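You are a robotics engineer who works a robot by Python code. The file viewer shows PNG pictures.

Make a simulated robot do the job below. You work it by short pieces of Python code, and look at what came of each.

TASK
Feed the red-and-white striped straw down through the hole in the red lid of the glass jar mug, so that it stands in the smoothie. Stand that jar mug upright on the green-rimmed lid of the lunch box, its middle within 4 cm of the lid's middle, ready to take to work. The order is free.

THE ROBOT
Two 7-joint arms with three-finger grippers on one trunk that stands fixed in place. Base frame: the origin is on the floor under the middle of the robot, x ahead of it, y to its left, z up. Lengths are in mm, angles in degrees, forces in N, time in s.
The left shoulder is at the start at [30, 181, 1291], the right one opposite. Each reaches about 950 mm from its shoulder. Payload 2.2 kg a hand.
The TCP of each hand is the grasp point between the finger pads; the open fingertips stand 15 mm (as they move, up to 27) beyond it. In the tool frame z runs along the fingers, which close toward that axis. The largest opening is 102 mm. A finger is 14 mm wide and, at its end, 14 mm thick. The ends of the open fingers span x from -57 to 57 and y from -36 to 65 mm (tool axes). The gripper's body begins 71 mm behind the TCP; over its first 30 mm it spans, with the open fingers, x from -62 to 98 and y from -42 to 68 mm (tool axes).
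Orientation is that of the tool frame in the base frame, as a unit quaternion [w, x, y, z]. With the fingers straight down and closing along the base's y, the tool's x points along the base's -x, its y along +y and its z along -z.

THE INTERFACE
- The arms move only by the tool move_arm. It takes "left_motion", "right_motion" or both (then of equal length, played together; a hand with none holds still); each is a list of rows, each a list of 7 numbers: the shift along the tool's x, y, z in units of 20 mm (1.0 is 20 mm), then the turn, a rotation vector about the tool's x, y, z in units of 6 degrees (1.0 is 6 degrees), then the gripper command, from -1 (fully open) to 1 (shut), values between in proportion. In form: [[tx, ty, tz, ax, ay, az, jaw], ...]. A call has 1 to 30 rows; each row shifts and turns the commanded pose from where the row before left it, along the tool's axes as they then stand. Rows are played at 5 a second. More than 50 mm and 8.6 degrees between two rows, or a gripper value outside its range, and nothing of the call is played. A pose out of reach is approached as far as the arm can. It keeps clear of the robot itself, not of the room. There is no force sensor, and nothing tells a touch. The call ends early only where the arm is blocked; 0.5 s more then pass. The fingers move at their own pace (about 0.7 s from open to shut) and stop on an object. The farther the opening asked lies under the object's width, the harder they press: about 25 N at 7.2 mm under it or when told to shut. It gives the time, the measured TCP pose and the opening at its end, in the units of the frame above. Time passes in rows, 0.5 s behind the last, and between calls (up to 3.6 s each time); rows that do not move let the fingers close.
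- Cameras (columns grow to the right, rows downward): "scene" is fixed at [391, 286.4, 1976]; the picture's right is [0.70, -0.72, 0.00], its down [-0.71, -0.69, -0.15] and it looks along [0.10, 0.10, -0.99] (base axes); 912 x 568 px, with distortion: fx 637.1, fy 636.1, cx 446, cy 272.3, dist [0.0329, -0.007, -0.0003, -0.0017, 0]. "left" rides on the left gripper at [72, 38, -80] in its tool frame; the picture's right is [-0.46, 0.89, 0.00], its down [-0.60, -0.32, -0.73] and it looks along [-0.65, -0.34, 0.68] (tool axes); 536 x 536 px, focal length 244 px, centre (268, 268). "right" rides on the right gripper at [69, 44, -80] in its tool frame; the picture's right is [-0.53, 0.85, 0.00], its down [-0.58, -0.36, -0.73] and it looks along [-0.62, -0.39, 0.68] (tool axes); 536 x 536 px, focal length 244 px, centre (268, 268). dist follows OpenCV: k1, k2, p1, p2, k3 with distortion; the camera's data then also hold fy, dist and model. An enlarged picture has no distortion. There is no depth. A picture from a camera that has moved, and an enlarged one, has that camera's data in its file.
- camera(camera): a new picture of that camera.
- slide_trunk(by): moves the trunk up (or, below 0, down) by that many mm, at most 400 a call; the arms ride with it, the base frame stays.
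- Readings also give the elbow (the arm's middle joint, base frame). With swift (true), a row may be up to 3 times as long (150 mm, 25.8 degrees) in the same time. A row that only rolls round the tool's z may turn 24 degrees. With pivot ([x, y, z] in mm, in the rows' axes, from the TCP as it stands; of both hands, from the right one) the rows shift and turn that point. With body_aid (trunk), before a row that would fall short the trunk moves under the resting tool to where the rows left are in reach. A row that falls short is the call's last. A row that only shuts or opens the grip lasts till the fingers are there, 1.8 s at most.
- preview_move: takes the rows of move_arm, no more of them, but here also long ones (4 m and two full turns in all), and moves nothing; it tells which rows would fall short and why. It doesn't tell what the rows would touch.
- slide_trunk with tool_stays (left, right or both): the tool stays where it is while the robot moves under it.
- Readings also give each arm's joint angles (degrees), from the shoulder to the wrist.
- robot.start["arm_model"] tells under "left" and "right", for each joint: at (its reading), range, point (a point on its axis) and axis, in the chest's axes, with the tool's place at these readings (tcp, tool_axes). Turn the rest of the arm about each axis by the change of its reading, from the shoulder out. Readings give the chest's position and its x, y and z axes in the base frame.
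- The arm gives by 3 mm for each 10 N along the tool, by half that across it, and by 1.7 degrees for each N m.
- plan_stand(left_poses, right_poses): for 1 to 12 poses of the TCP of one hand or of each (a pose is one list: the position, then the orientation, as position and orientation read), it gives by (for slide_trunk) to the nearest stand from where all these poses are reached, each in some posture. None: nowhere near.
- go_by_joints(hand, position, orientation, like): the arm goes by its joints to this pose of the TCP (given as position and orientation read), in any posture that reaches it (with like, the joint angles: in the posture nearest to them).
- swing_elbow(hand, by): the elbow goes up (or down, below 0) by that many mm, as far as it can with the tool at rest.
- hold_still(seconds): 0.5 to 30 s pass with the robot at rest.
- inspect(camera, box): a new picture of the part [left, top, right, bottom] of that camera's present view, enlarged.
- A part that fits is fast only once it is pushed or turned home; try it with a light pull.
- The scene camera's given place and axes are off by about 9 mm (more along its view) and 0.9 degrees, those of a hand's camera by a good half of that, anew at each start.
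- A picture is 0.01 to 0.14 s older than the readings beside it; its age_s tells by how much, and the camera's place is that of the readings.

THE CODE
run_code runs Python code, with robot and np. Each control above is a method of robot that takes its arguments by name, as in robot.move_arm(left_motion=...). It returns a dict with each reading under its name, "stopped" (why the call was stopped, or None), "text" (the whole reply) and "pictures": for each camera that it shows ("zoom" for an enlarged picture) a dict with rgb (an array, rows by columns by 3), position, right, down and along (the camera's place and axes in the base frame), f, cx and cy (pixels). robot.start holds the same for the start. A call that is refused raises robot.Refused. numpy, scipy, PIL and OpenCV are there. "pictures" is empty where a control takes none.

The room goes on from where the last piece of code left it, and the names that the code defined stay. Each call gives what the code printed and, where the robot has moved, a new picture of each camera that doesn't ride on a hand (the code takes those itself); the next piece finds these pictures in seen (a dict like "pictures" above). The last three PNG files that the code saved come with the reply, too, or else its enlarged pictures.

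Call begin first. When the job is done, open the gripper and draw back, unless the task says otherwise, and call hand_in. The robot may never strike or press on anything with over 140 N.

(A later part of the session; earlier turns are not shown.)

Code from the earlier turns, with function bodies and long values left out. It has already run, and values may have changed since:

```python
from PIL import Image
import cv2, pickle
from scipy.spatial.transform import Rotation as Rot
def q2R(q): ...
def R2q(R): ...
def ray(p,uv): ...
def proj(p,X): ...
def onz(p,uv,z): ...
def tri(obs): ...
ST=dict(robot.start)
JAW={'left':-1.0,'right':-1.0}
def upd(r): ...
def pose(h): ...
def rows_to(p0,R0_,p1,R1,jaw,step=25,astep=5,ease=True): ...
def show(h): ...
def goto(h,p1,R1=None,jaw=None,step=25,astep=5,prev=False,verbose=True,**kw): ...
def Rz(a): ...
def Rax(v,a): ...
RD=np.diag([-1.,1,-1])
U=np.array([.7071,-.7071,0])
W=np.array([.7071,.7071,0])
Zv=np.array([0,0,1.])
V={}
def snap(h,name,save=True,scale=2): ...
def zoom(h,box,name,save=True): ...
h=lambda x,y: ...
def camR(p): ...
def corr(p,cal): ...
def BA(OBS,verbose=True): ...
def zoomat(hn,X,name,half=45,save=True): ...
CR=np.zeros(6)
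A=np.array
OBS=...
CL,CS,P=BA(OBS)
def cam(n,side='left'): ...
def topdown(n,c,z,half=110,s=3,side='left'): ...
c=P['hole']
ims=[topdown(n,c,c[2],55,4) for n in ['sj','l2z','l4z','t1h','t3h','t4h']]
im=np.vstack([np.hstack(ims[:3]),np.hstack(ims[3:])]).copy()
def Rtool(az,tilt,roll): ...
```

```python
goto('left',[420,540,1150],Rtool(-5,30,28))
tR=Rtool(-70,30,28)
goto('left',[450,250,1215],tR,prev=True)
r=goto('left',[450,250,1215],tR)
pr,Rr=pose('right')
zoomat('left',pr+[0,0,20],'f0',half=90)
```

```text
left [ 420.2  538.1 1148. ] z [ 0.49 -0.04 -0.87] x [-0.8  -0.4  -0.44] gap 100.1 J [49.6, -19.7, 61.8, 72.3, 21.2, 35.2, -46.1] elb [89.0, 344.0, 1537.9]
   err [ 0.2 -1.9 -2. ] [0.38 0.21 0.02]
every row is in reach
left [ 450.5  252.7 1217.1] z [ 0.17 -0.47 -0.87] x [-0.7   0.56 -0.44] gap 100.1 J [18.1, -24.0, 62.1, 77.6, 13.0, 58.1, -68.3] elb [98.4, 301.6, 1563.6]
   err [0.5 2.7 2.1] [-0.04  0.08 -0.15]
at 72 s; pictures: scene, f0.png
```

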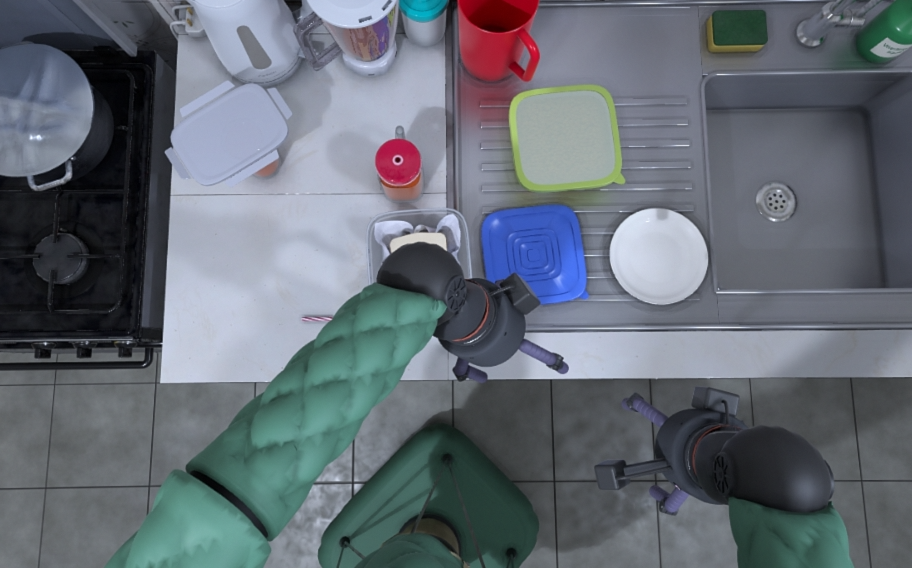

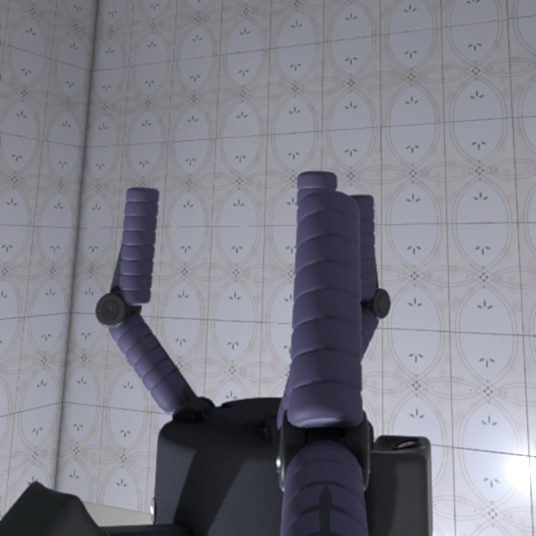

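```python
def grip(hn,j,n=1):
    JAW[hn]=j
    r=upd(robot.move_arm(**{hn+'_motion':[[0,0,0,0,0,0,float(j)]]*n}));print(hn,'gap',ST[hn+'_finger_gap'],r['stopped']);return r
goto('left',[450,230,1240],Rtool(-70,38,28))
def sideview(n,c,e1,e2=Zv,half=60,s=4,side='left'):
    p=cam(n,side);g=np.arange(-half,half,1/s)
    uu,ww=np.meshgrid(g,-g)
    X=np.array(c)+uu[...,None]*e1+ww[...,None]*e2
    m=proj(p,X.reshape(-1,3)).reshape(len(g),len(g),2).astype(np.float32)
    im=cv2.remap(p['rgb'],m[...,0],m[...,1],cv2.INTER_CUBIC).copy()
    for k in range(-half//10*10,half,10):
        t=int((half+k)*s);col=(255,255,0) if k==0 else (0,255,255)
        cv2.line(im,(0,t),(12 if k else im.shape[1],t),col,1);cv2.line(im,(t,0),(t,12 if k else im.shape[0]),col,1)
    return im
ims=[]
for j in (-1,-0.42,0.2,0.6,0.85,1):
    grip('right',j,3);pr,Rr=pose('right')
    zoomat('left',pr+[0,0,0],'f%g'%j,half=75,save=False)
    ims.append(sideview('f%g'%j,pr,np.array([-1.,0,0]),half=70,s=3))
Image.fromarray(np.vstack([np.hstack(ims[:3]),np.hstack(ims[3:])])).save('fing.png')
print(pr,cam('f1')['position'])
Image.fromarray(V['f1']['rgb']).save('f1.png')
```

```text
left [ 449.6  230.9 1240.3] z [ 0.21 -0.58 -0.79] x [-0.68  0.5  -0.54] gap 100.1 J [18.7, -25.9, 62.2, 78.9, 22.1, 59.8, -73.5] elb [87.7, 302.3, 1566.1]
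   err [-0.4  0.9  0.3] [ 0.13  0.01 -0.11]
right gap 99.7 None
right gap 69.8 None
right gap 38.9 None
right gap 17.5 None
right gap 5.6 None
right gap 0.0 None
[ 491.3   57.3 1233.2] [ 410.81  335.47 1252.62]
at 80 s; pictures: scene, fing.png, f1.png
```

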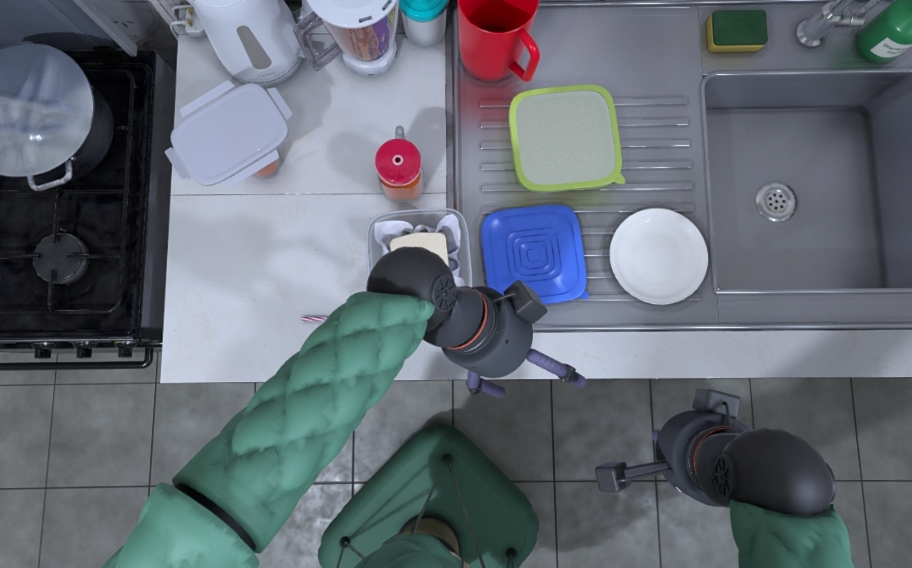

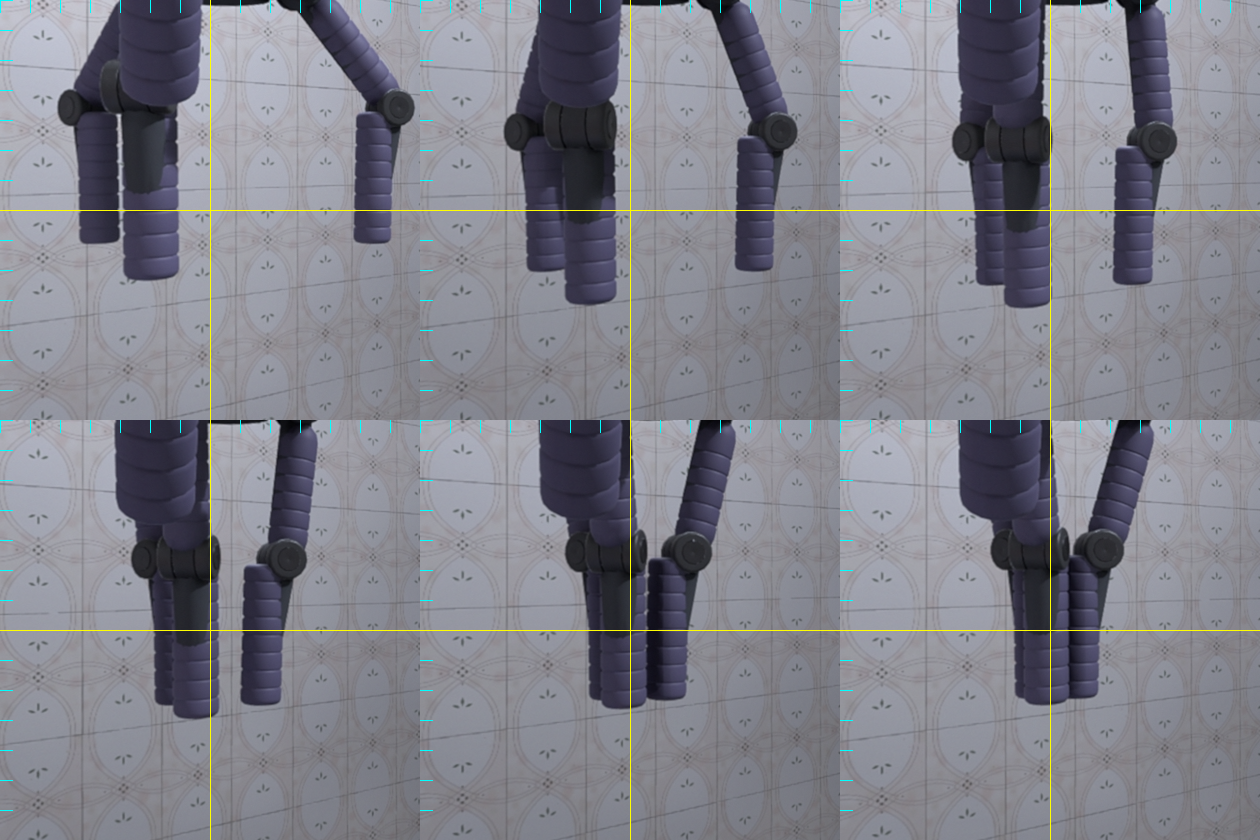

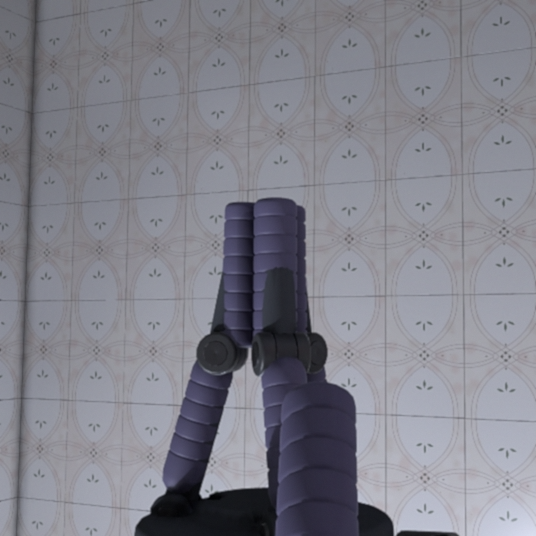

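```python
grip('right',-1,2)
def PS(p,R): return [float(x) for x in list(p)+R2q(R)]
for th in (14,17,20,23):
    print(th,robot.plan_stand(left_poses=[PS([786,420,1060],Rtool(17,th,30)),PS([786,420,1110],Rtool(17,th,30)),PS([549,578,991],Rtool(5,th,30))])['text'])
goto('left',[430,480,1150],Rtool(0,20,30))
goto('right',[690,150,1020],Rtool(68,35,32),prev=True)
goto('left',[786,420,1100],Rtool(17,20,30),prev=True)
```

```text
right gap 100.0 None
14 by: None
17 by: None
20 by: None
23 by: None
left [ 428.8  479.8 1149.3] z [ 0.34 -0.   -0.94] x [-0.81 -0.5  -0.29] gap 100.1 J [38.4, -22.2, 62.5, 76.1, -3.8, 35.6, -9.3] elb [93.3, 328.0, 1550.1]
   err [-1.2 -0.2 -0.7] [-0.16  0.05  0.1 ]
every row is in reach
every row is in reach
at 86 s; pictures: scene
```

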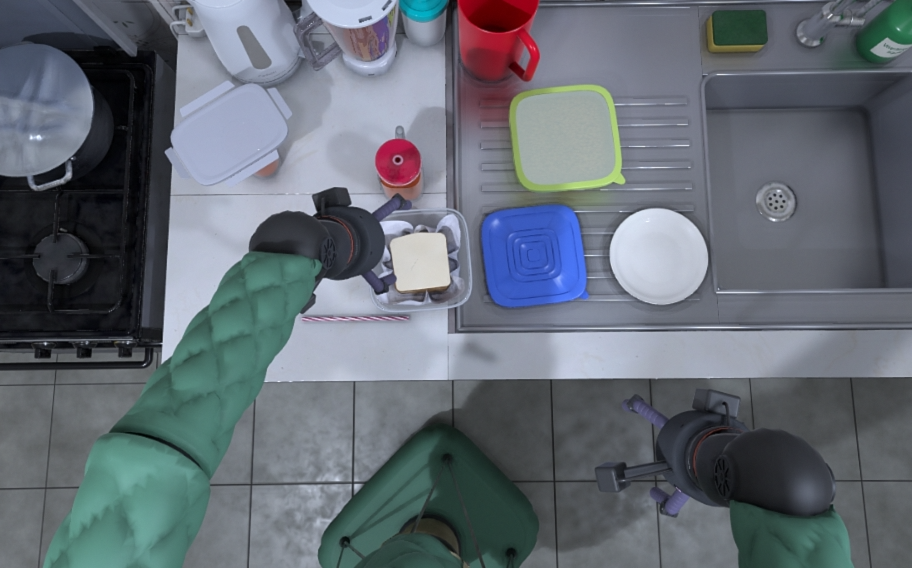

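```python
snap('right','r0',False)
goto('right',[690,150,1020],Rtool(68,35,32))
snap('right','r1')
goto('left',[780,420,1100],Rtool(17,20,30))
goto('left',[784,420,1060],Rtool(17,20,30))
snap('left','l12');snap('right','r2');
```

```text
right [ 688.5  150.5 1020.7] z [ 0.22  0.53 -0.82] x [ 0.23 -0.85 -0.48] gap 100.0 J [-15.5, 64.1, 17.0, 54.3, 17.5, 29.9, -100.7] elb [377.0, -115.4, 1398.1]
   err [-1.5  0.5  0.7] [-0.3   0.05 -0.25]
left [ 780.1  420.8 1101.8] z [ 0.33  0.1  -0.94] x [-0.63 -0.71 -0.3 ] gap 100.1 J [15.9, 57.2, 22.4, 16.7, -21.5, 58.3, 34.8] elb [366.2, 304.4, 1353.1]
   err [0.1 0.8 1.8] [ 0.15 -0.13 -0.05]
left [ 785.7  417.9 1057.7] z [ 0.33  0.1  -0.94] x [-0.63 -0.72 -0.3 ] gap 100.1 J [16.8, 63.3, 17.5, 18.1, -21.2, 55.7, 34.7] elb [372.7, 308.2, 1325.3]
   err [ 1.7 -2.1 -2.3] [-0.23 -0.16 -0.01]
at 97 s; pictures: scene, r1.png, l12.png, r2.png
```

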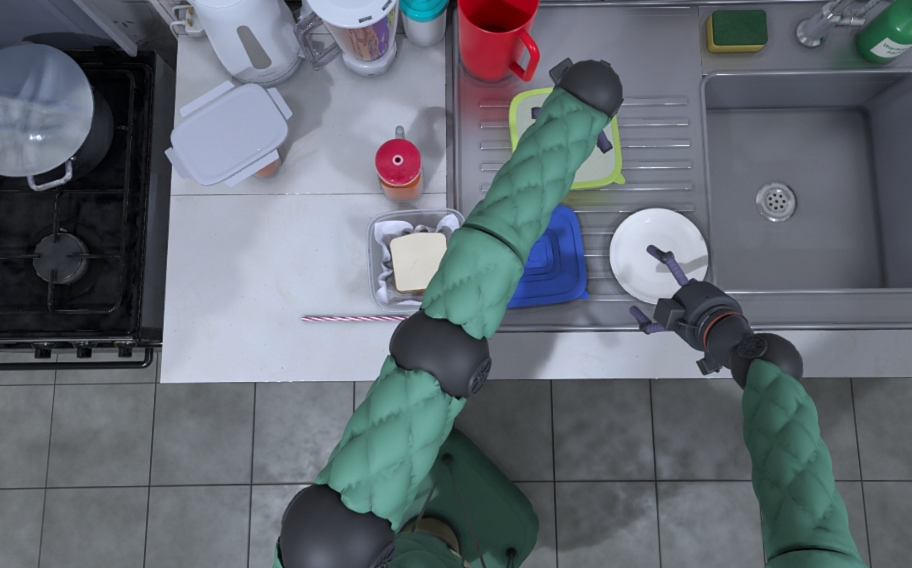

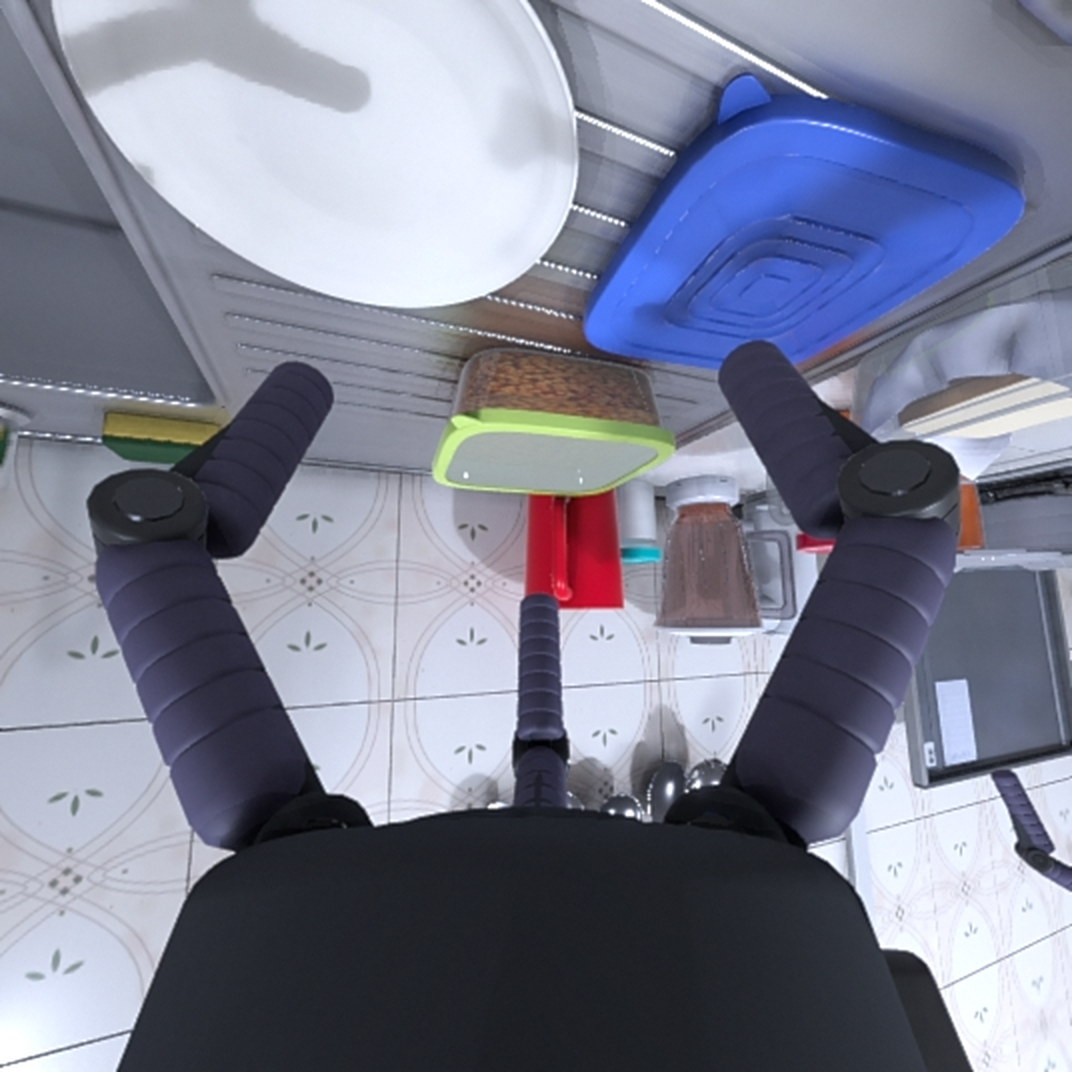

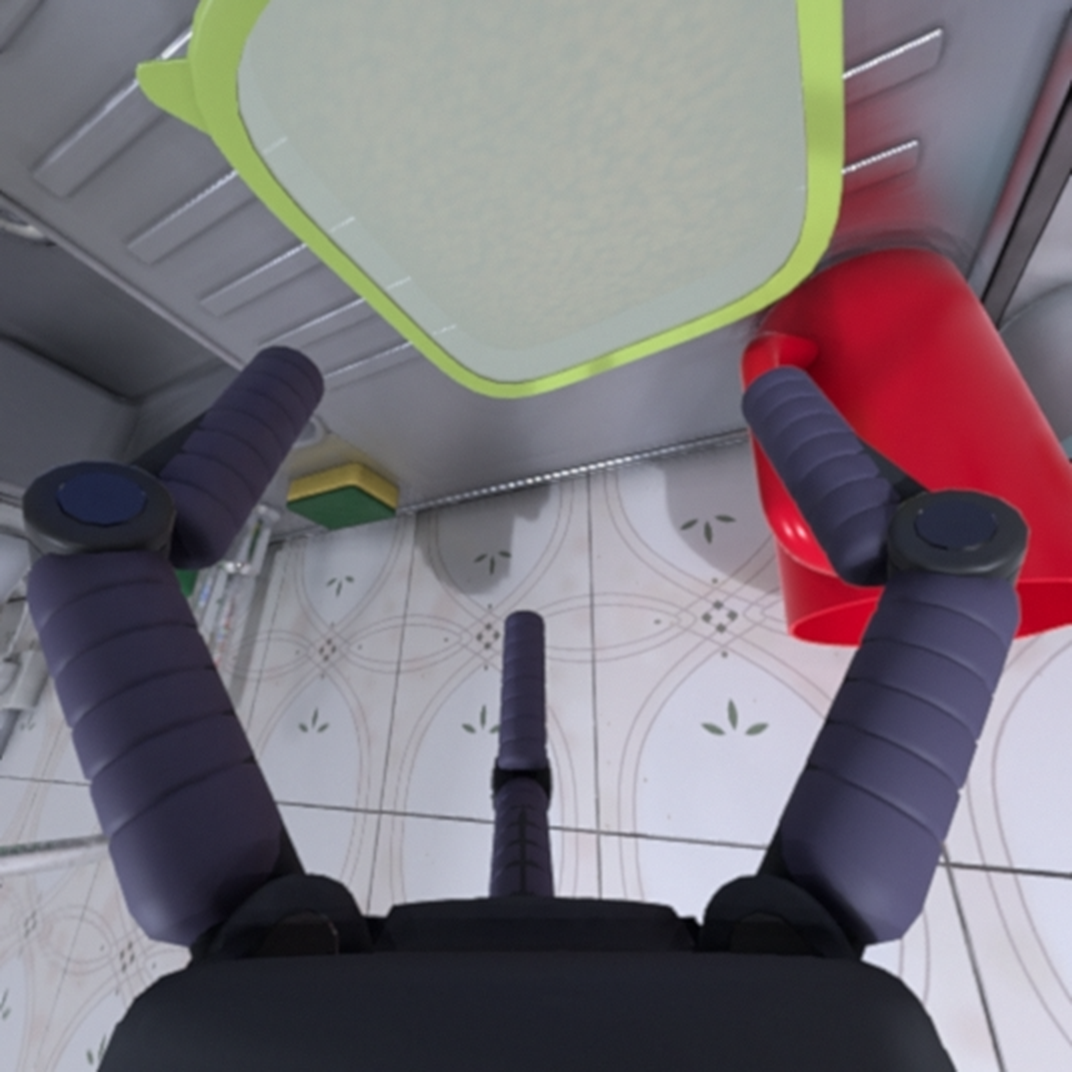

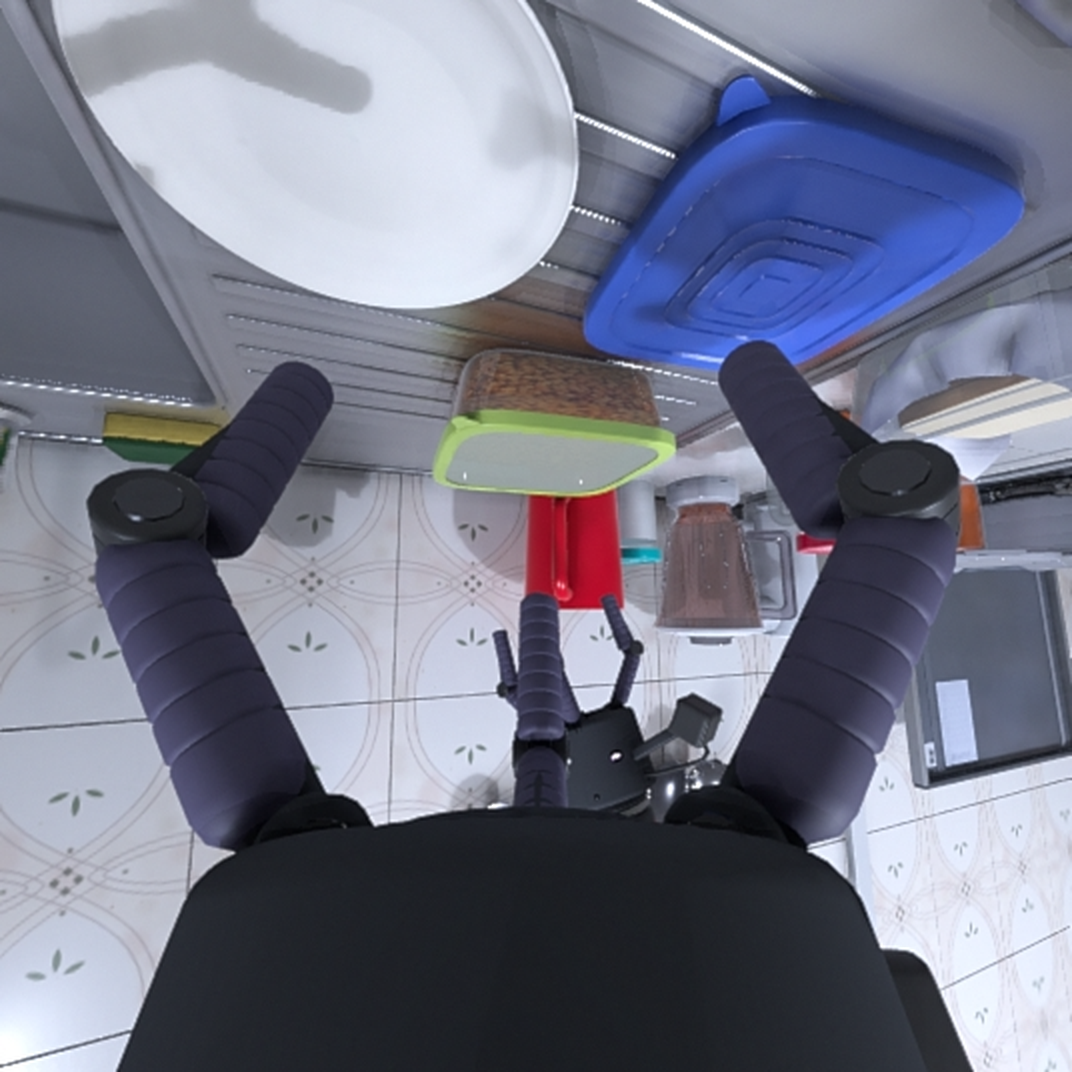

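```python
zoom('right',[205,150,350,295],'rlb')
for z in (945,955,965):
    pass
c=np.array([470,480,0])
ims=[]
for z in (945,957):
    row=[topdown(n,c,z,140,1.5) for n in ['ss','l2','l4','t1h_full']]
    for im in row: cv2.line(im,(0,210),(420,210),(255,0,0));cv2.line(im,(210,0),(210,420),(255,0,0))
    ims.append(np.hstack(row))
Image.fromarray(np.vstack(ims)).save('td.png')
RG=Rtool(5,20,30);tz=RG[:,2];fz=np.array([np.cos(np.radians(5))*np.cos(np.radians(20)),np.sin(np.radians(5))*np.cos(np.radians(20)),np.sin(np.radians(20))])
JT=np.array([552.5,578.3,990.7]);G=JT-2*tz-3.3*fz;print(G)
goto('left',[760,425,1130],Rtool(17,20,30))
goto('left',G-130*tz,RG)
goto('left',G-60*tz,RG)
snap('left','pg');
```

```text
[548.73 577.97 991.45]
left [ 758.   424.5 1129.9] z [ 0.33  0.1  -0.94] x [-0.63 -0.72 -0.3 ] gap 100.1 J [15.9, 46.9, 25.8, 26.4, -21.7, 55.9, 35.8] elb [345.4, 315.5, 1397.7]
   err [-2.  -0.5 -0.1] [-0.12 -0.11  0.01]
left [ 505.1  573.  1114.4] z [ 0.34  0.03 -0.94] x [-0.77 -0.57 -0.29] gap 100.1 J [41.3, 6.0, 45.5, 61.5, -3.7, 37.8, -7.5] elb [173.7, 395.4, 1505.8]
   err [ 0.66 -1.09  0.79] [-0.11  0.15  0.09]
left [ 528.6  577.6 1050. ] z [ 0.34  0.03 -0.94] x [-0.77 -0.57 -0.29] gap 100.1 J [41.7, 15.8, 45.3, 56.2, -3.6, 33.5, -7.7] elb [203.8, 409.0, 1459.8]
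   err [0.31 1.42 2.17] [-0.11  0.15  0.09]
at 104 s; pictures: scene, rlb.png, td.png, pg.png
```

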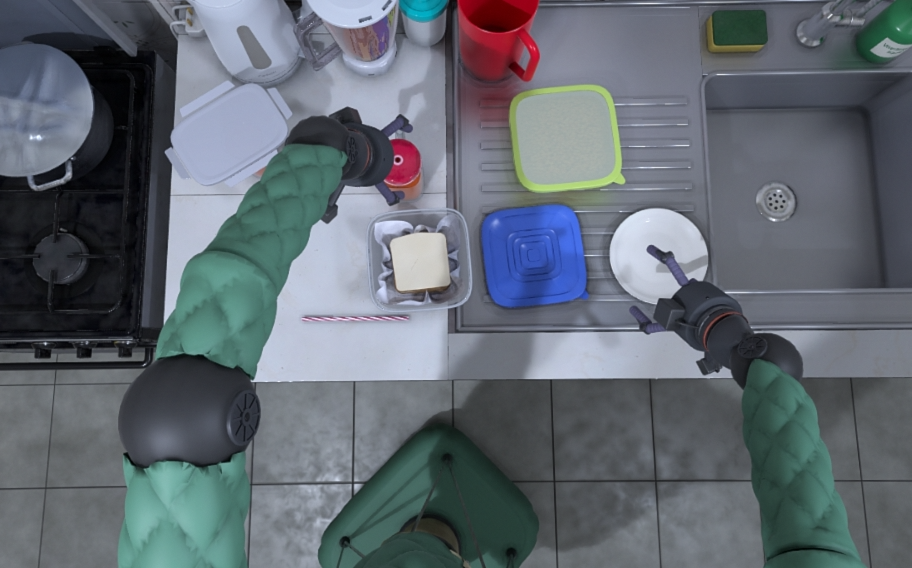

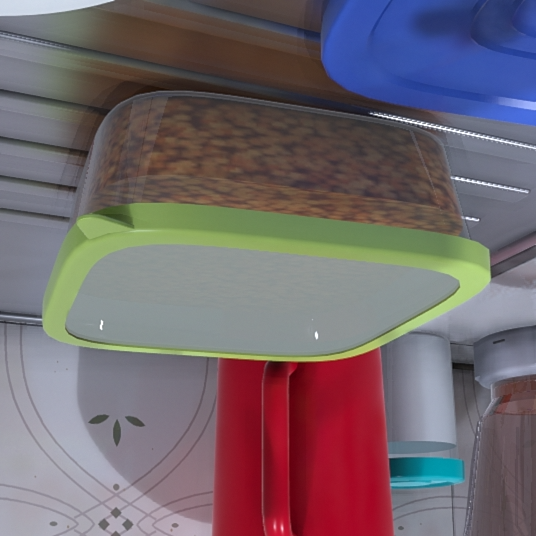

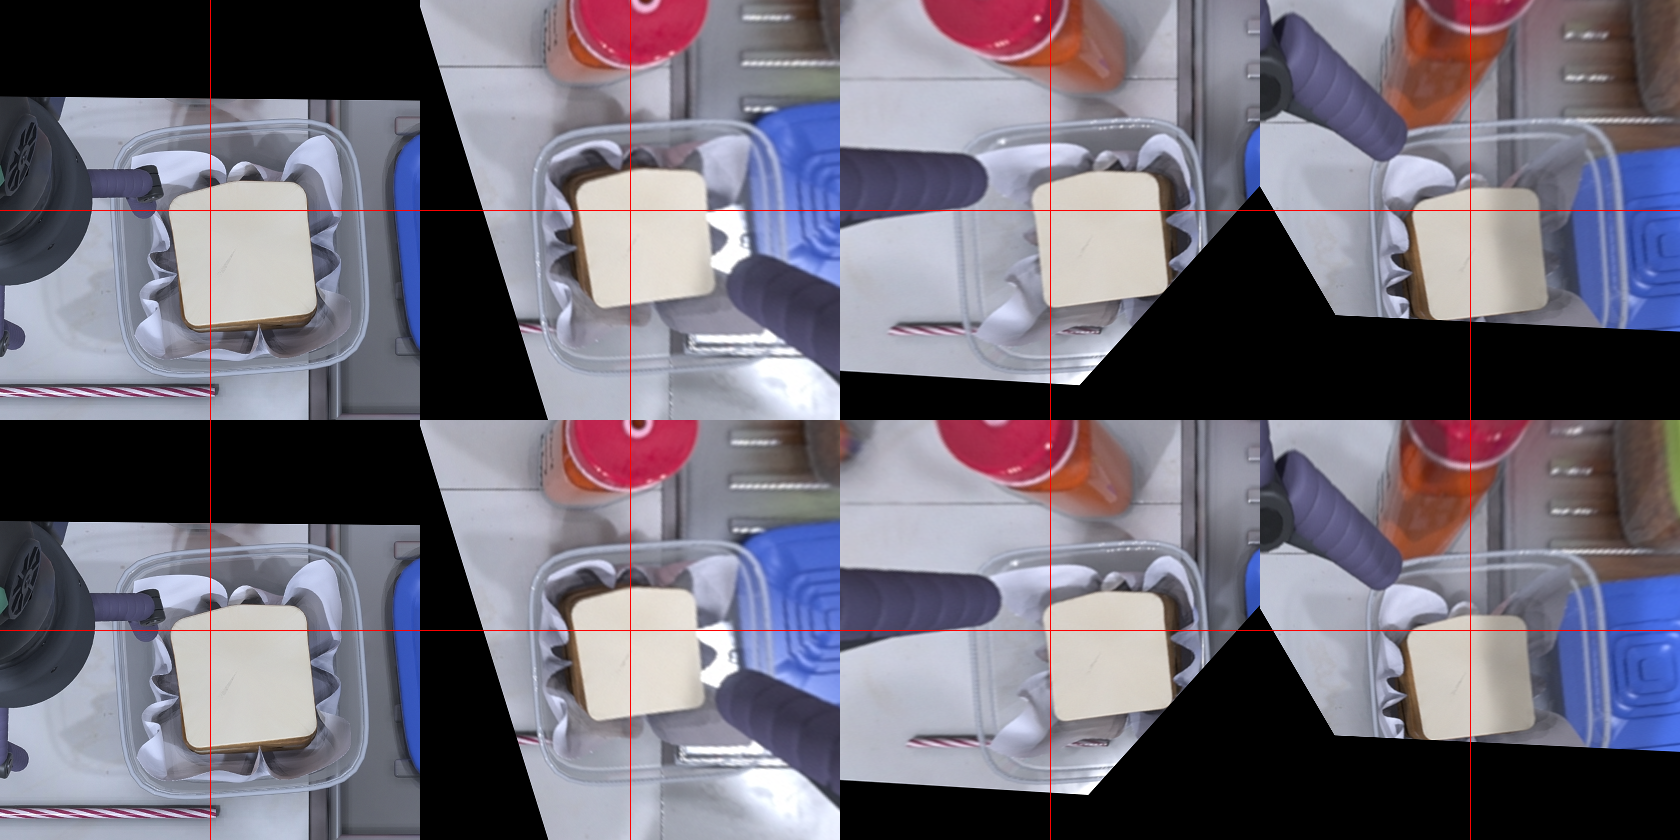

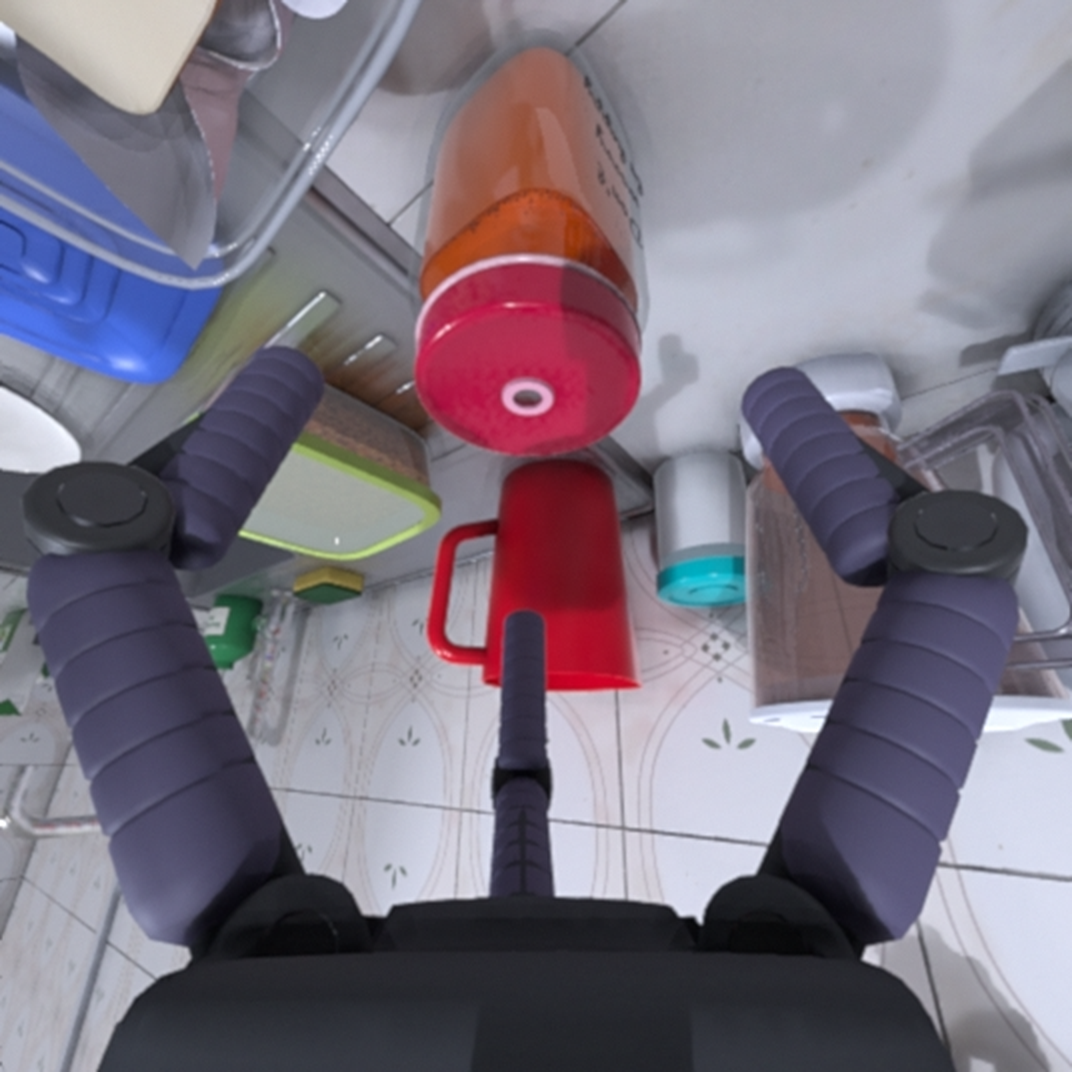

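```python
print(proj(cam('pg'),P['hole'])*2+.5, onz(cam('pg'),h(527,397),992.1))
def fine(hn,p,R=None,tol=.6,n=3):
    for i in range(n):
        p0,R0_=pose(hn)
        if R is None:R=R0_
        if np.abs(p0-p).max()<tol and np.degrees(Rot.from_matrix(R@R0_.T).magnitude())<.4:break
        goto(hn,p,R,step=10,verbose=False)
    show(hn);print('   err',pose(hn)[0]-p)
goto('left',G-20*tz,RG,step=12)
goto('left',G,RG,step=6)
fine('left',G,RG)
snap('left','g0');
```

```text
[[530.21 399.58]] [551.51 577.1  992.1 ]
left [ 542.3  577.7 1009.4] z [ 0.34  0.03 -0.94] x [-0.77 -0.57 -0.3 ] gap 100.1 J [41.8, 21.9, 45.0, 52.9, -3.8, 30.7, -7.6] elb [215.7, 414.8, 1432.4]
   err [ 0.38  0.33 -0.84] [ 0.26 -0.22  0.03]
left [548.3 577.5 992.5] z [ 0.34  0.03 -0.94] x [-0.77 -0.57 -0.3 ] gap 100.1 J [41.8, 25.1, 44.2, 51.0, -3.8, 30.3, -7.6] elb [232.1, 417.1, 1418.9]
   err [-0.43 -0.47  1.05] [0.05 0.07 0.  ]
left [550.1 578.3 991.8] z [ 0.34  0.03 -0.94] x [-0.77 -0.57 -0.3 ] gap 100.1 J [41.8, 25.4, 44.1, 50.8, -3.9, 30.3, -7.5] elb [232.1, 418.3, 1417.3]
   err [1.37 0.33 0.35]
at 109 s; pictures: scene, g0.png
```

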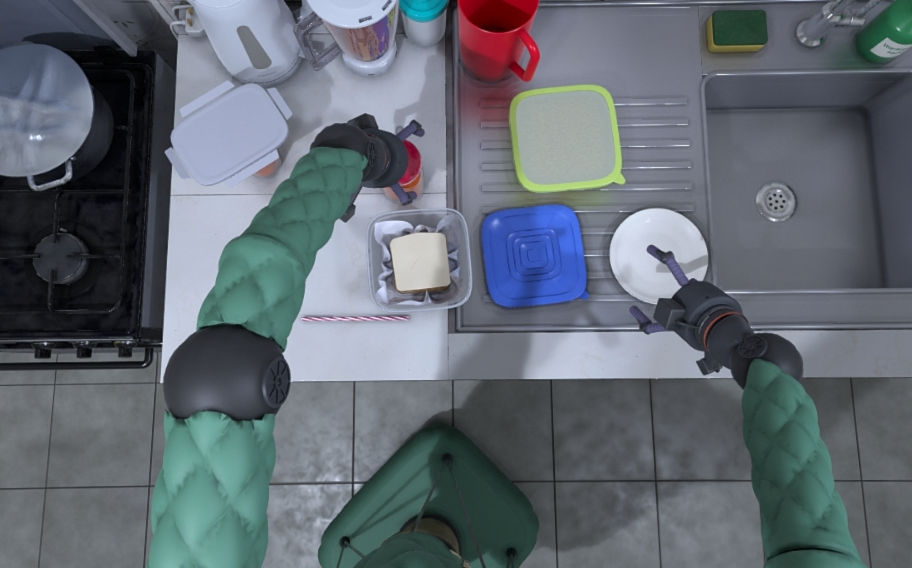

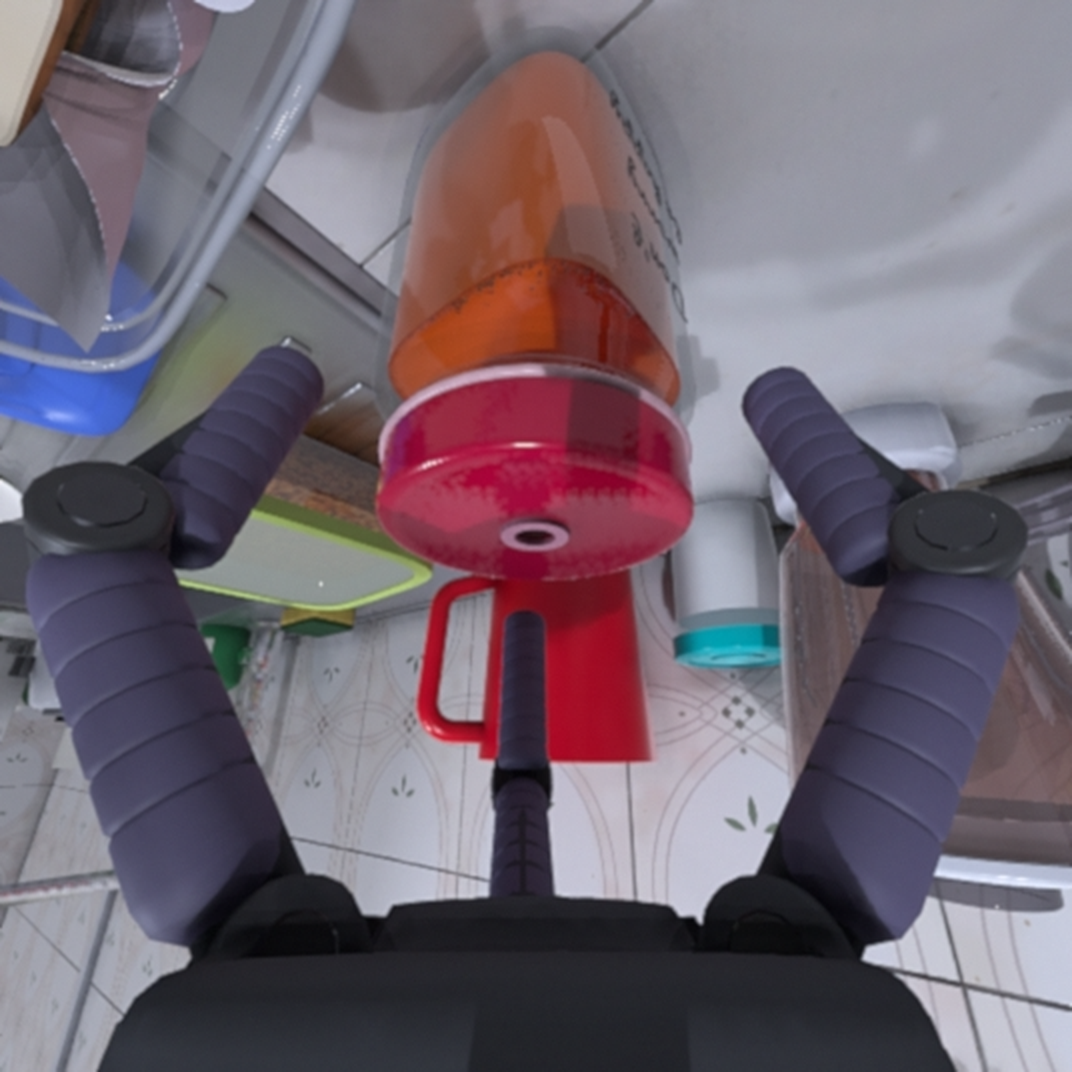

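```python
def jw(gap): return 1-2*gap/102
def ramp(hn,g0,g1,n):
    rows=[[0,0,0,0,0,0,float(jw(g))] for g in np.linspace(g0,g1,n)]
    r=upd(robot.move_arm(**{hn+'_motion':rows}));JAW[hn]=rows[-1][-1];show(hn);return r
ramp('left',96,80,3)
snap('left','g1')
ramp('left',76,56,6)
snap('left','g2');
```

```text
left [550.3 578.3 992.1] z [ 0.34  0.03 -0.94] x [-0.77 -0.57 -0.29] gap 77.4 J [41.7, 25.5, 43.9, 50.6, -3.9, 30.7, -7.4] elb [231.9, 418.0, 1415.1]
left [549.3 578.  992.2] z [ 0.33  0.03 -0.94] x [-0.77 -0.57 -0.29] gap 71.3 J [41.7, 25.6, 43.7, 50.6, -4.1, 31.1, -7.5] elb [228.6, 418.1, 1414.7]
at 113 s; pictures: scene, g1.png, g2.png
```

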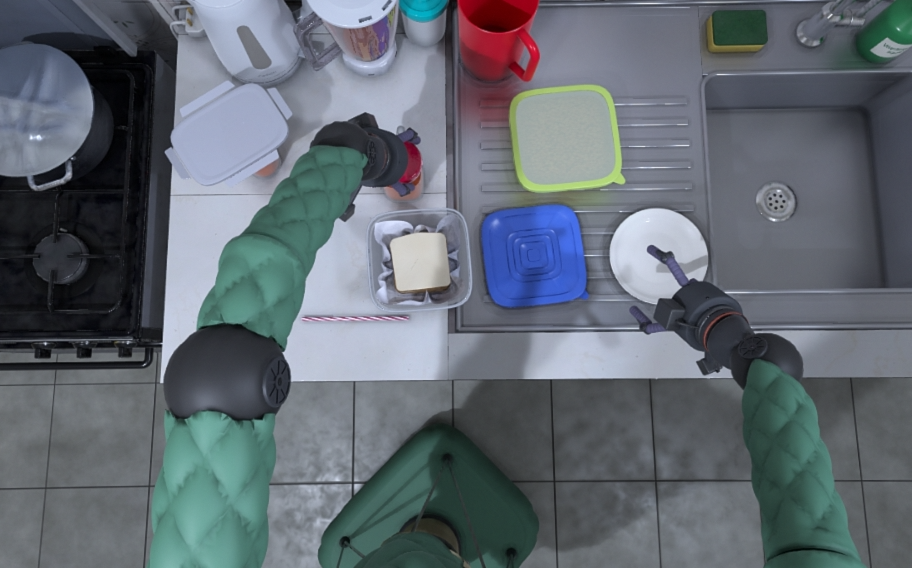

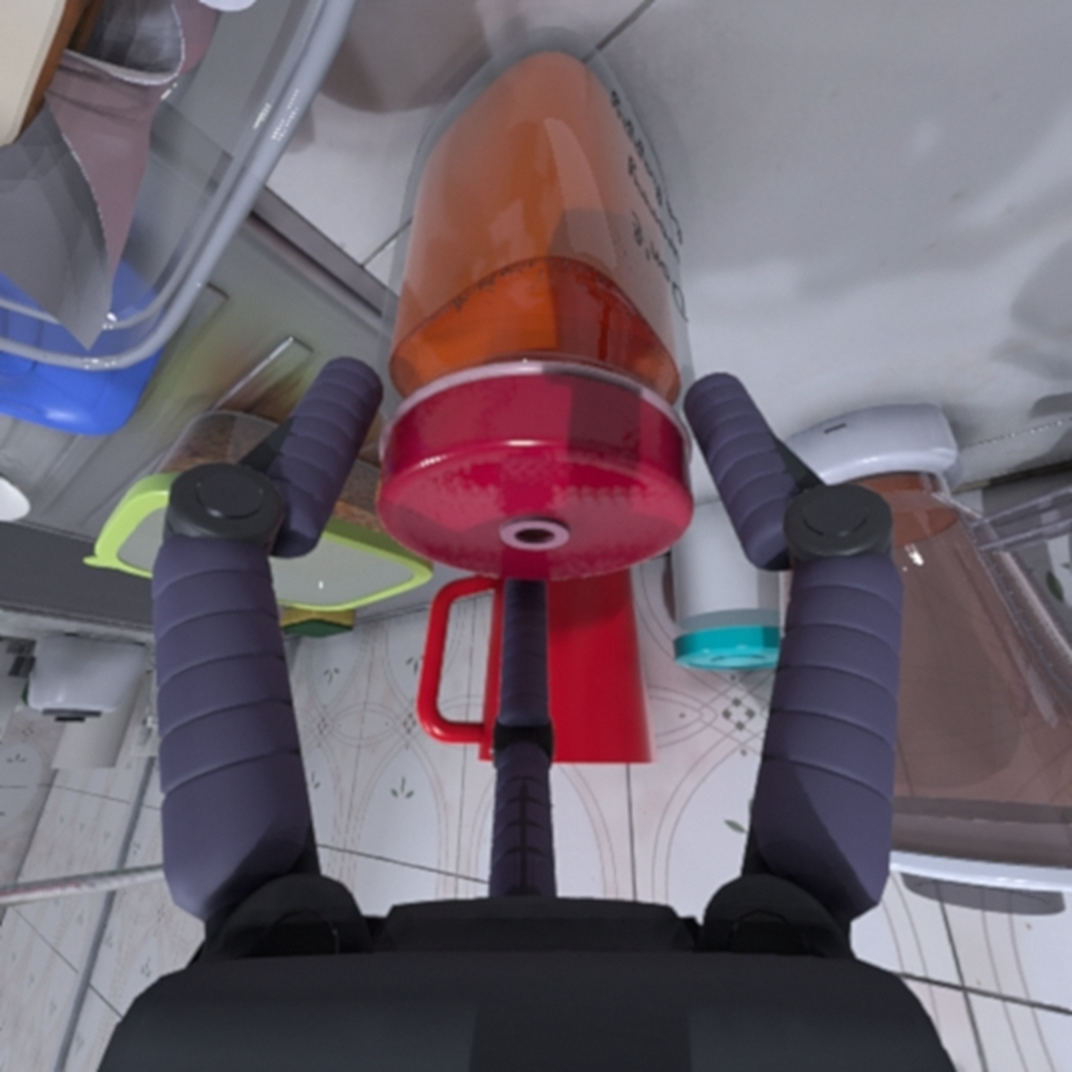

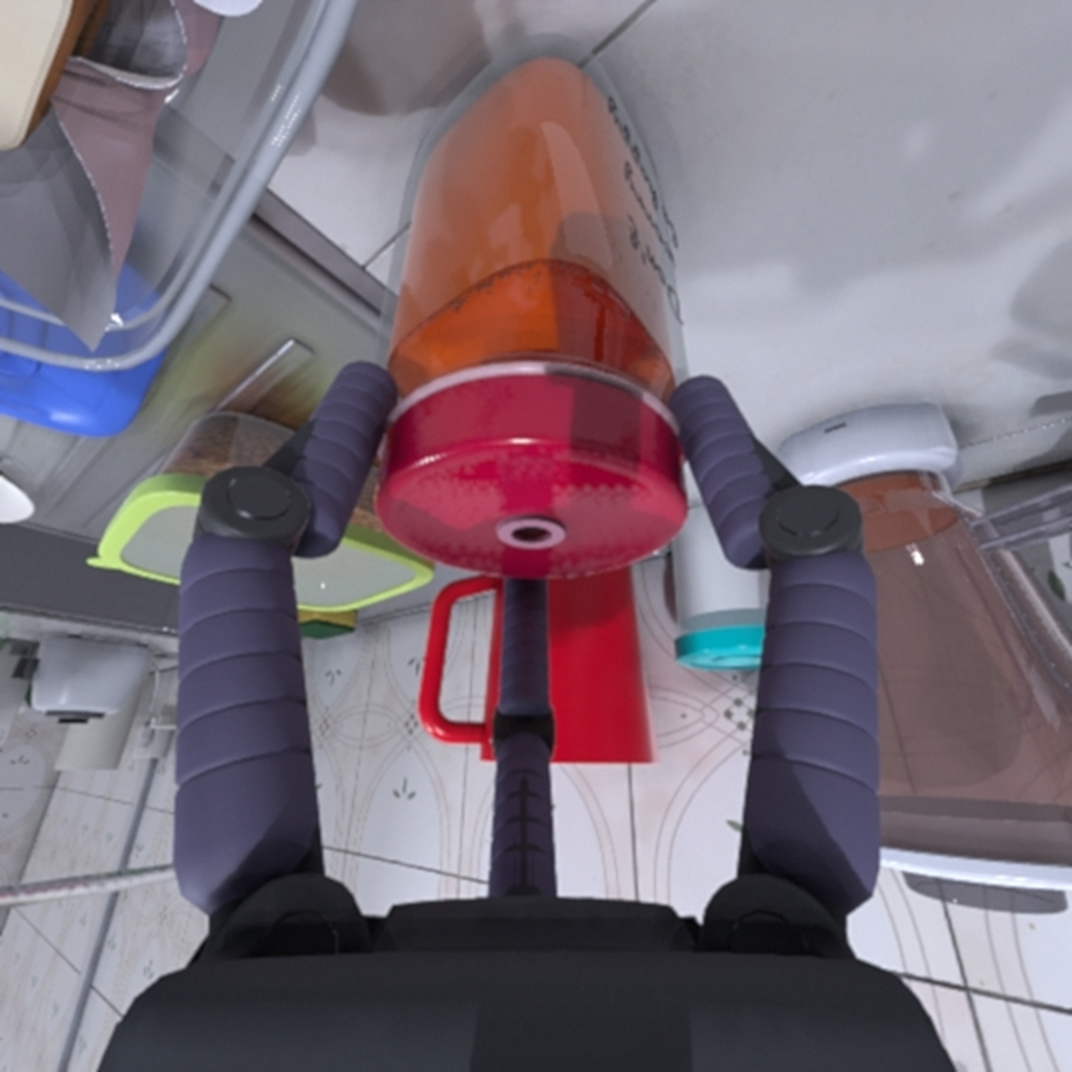

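```python
Pg,Rg=pose('left')
goto('left',Pg+[0,0,12],Rg,step=4)
upd(robot.hold_still(seconds=1.0));show('left')
snap('left','g3');
```

```text
left [ 550.6  577.1 1005.1] z [ 0.34  0.03 -0.94] x [-0.77 -0.57 -0.3 ] gap 60.1 J [41.5, 24.0, 43.8, 51.6, -3.5, 31.2, -7.9] elb [227.5, 415.3, 1424.0]
   err [ 1.3 -0.9  0.9] [ 0.08 -0.6  -0.07]
left [ 550.1  576.9 1004.9] z [ 0.35  0.03 -0.94] x [-0.77 -0.57 -0.3 ] gap 59.6 J [41.5, 23.9, 43.9, 51.7, -3.4, 31.0, -7.9] elb [226.8, 415.2, 1425.7]
at 116 s; pictures: scene, g3.png
```

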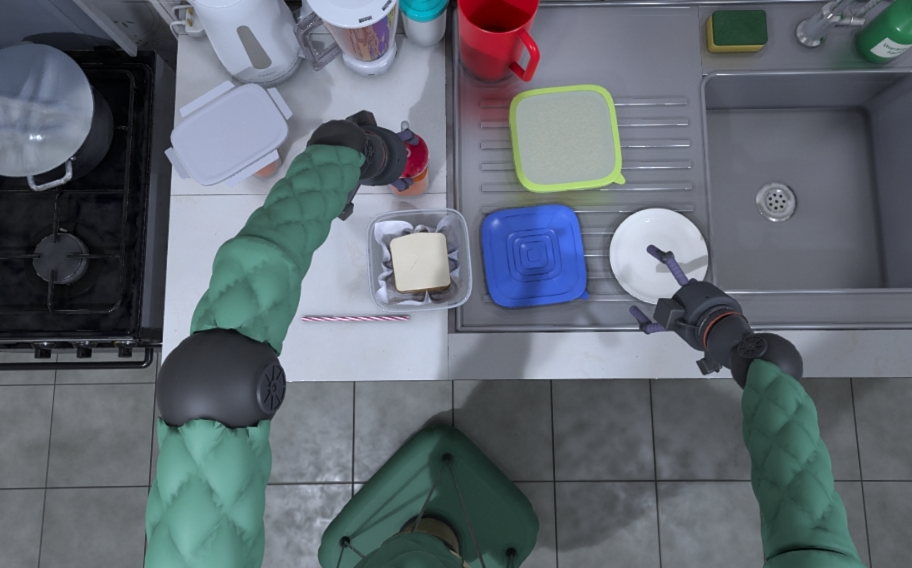

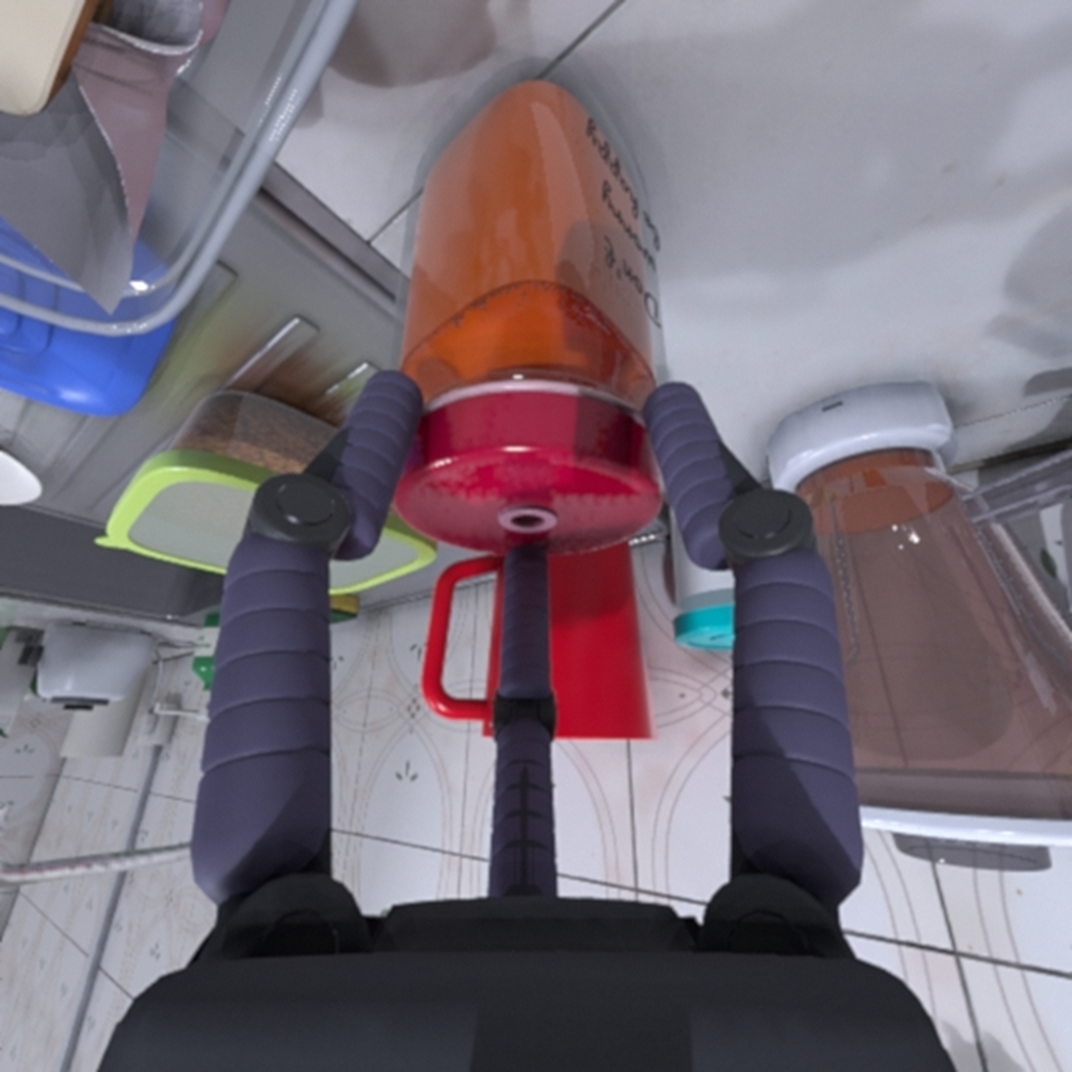

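```python
z1=zoom('left',[168,170,368,300],'g3z')
z2=zoom('scene',[350,110,470,220],'g3s')
print(onz(cam('g3'),h(527,519),992.1),onz(cam('g2'),h(531,532),992.1),onz(cam('g0'),h(535,536),992.1))
def circ(c,r,n=72):
    a=np.linspace(0,2*np.pi,n);return np.array(c)+np.stack([r*np.cos(a),r*np.sin(a),0*a],1)
def overlay(n,curves,side='left',scale=1):
    p=cam(n,side);im=cv2.resize(p['rgb'],None,fx=scale,fy=scale,interpolation=cv2.INTER_CUBIC)
    for c in curves:
        uv=(proj(p,c)+.5)*scale-.5
        cv2.polylines(im,[np.round(uv*16).astype(np.int32)],False,(0,255,0),1,cv2.LINE_AA,4)
    return im
def jarc(H): return [circ(H,8),circ(H-[0,0,3],36),circ(H-[0,0,19.5],37),circ(H-[0,0,132.5],40)]
H3=onz(cam('g3'),h(527,519),992.1);H0=onz(cam('g0'),h(535,536),992.1)
Image.fromarray(np.hstack([overlay('g0',jarc(H0),scale=2)[:700,250:850],overlay('g3',jarc(H3),scale=2)[:700,250:850]])).save('ov.png')
```

```text
[572.96 576.65 992.1 ] [552.9  577.07 992.1 ] [552.16 578.04 992.1 ]
at 116 s; pictures: g3z.png, g3s.png, ov.png
```

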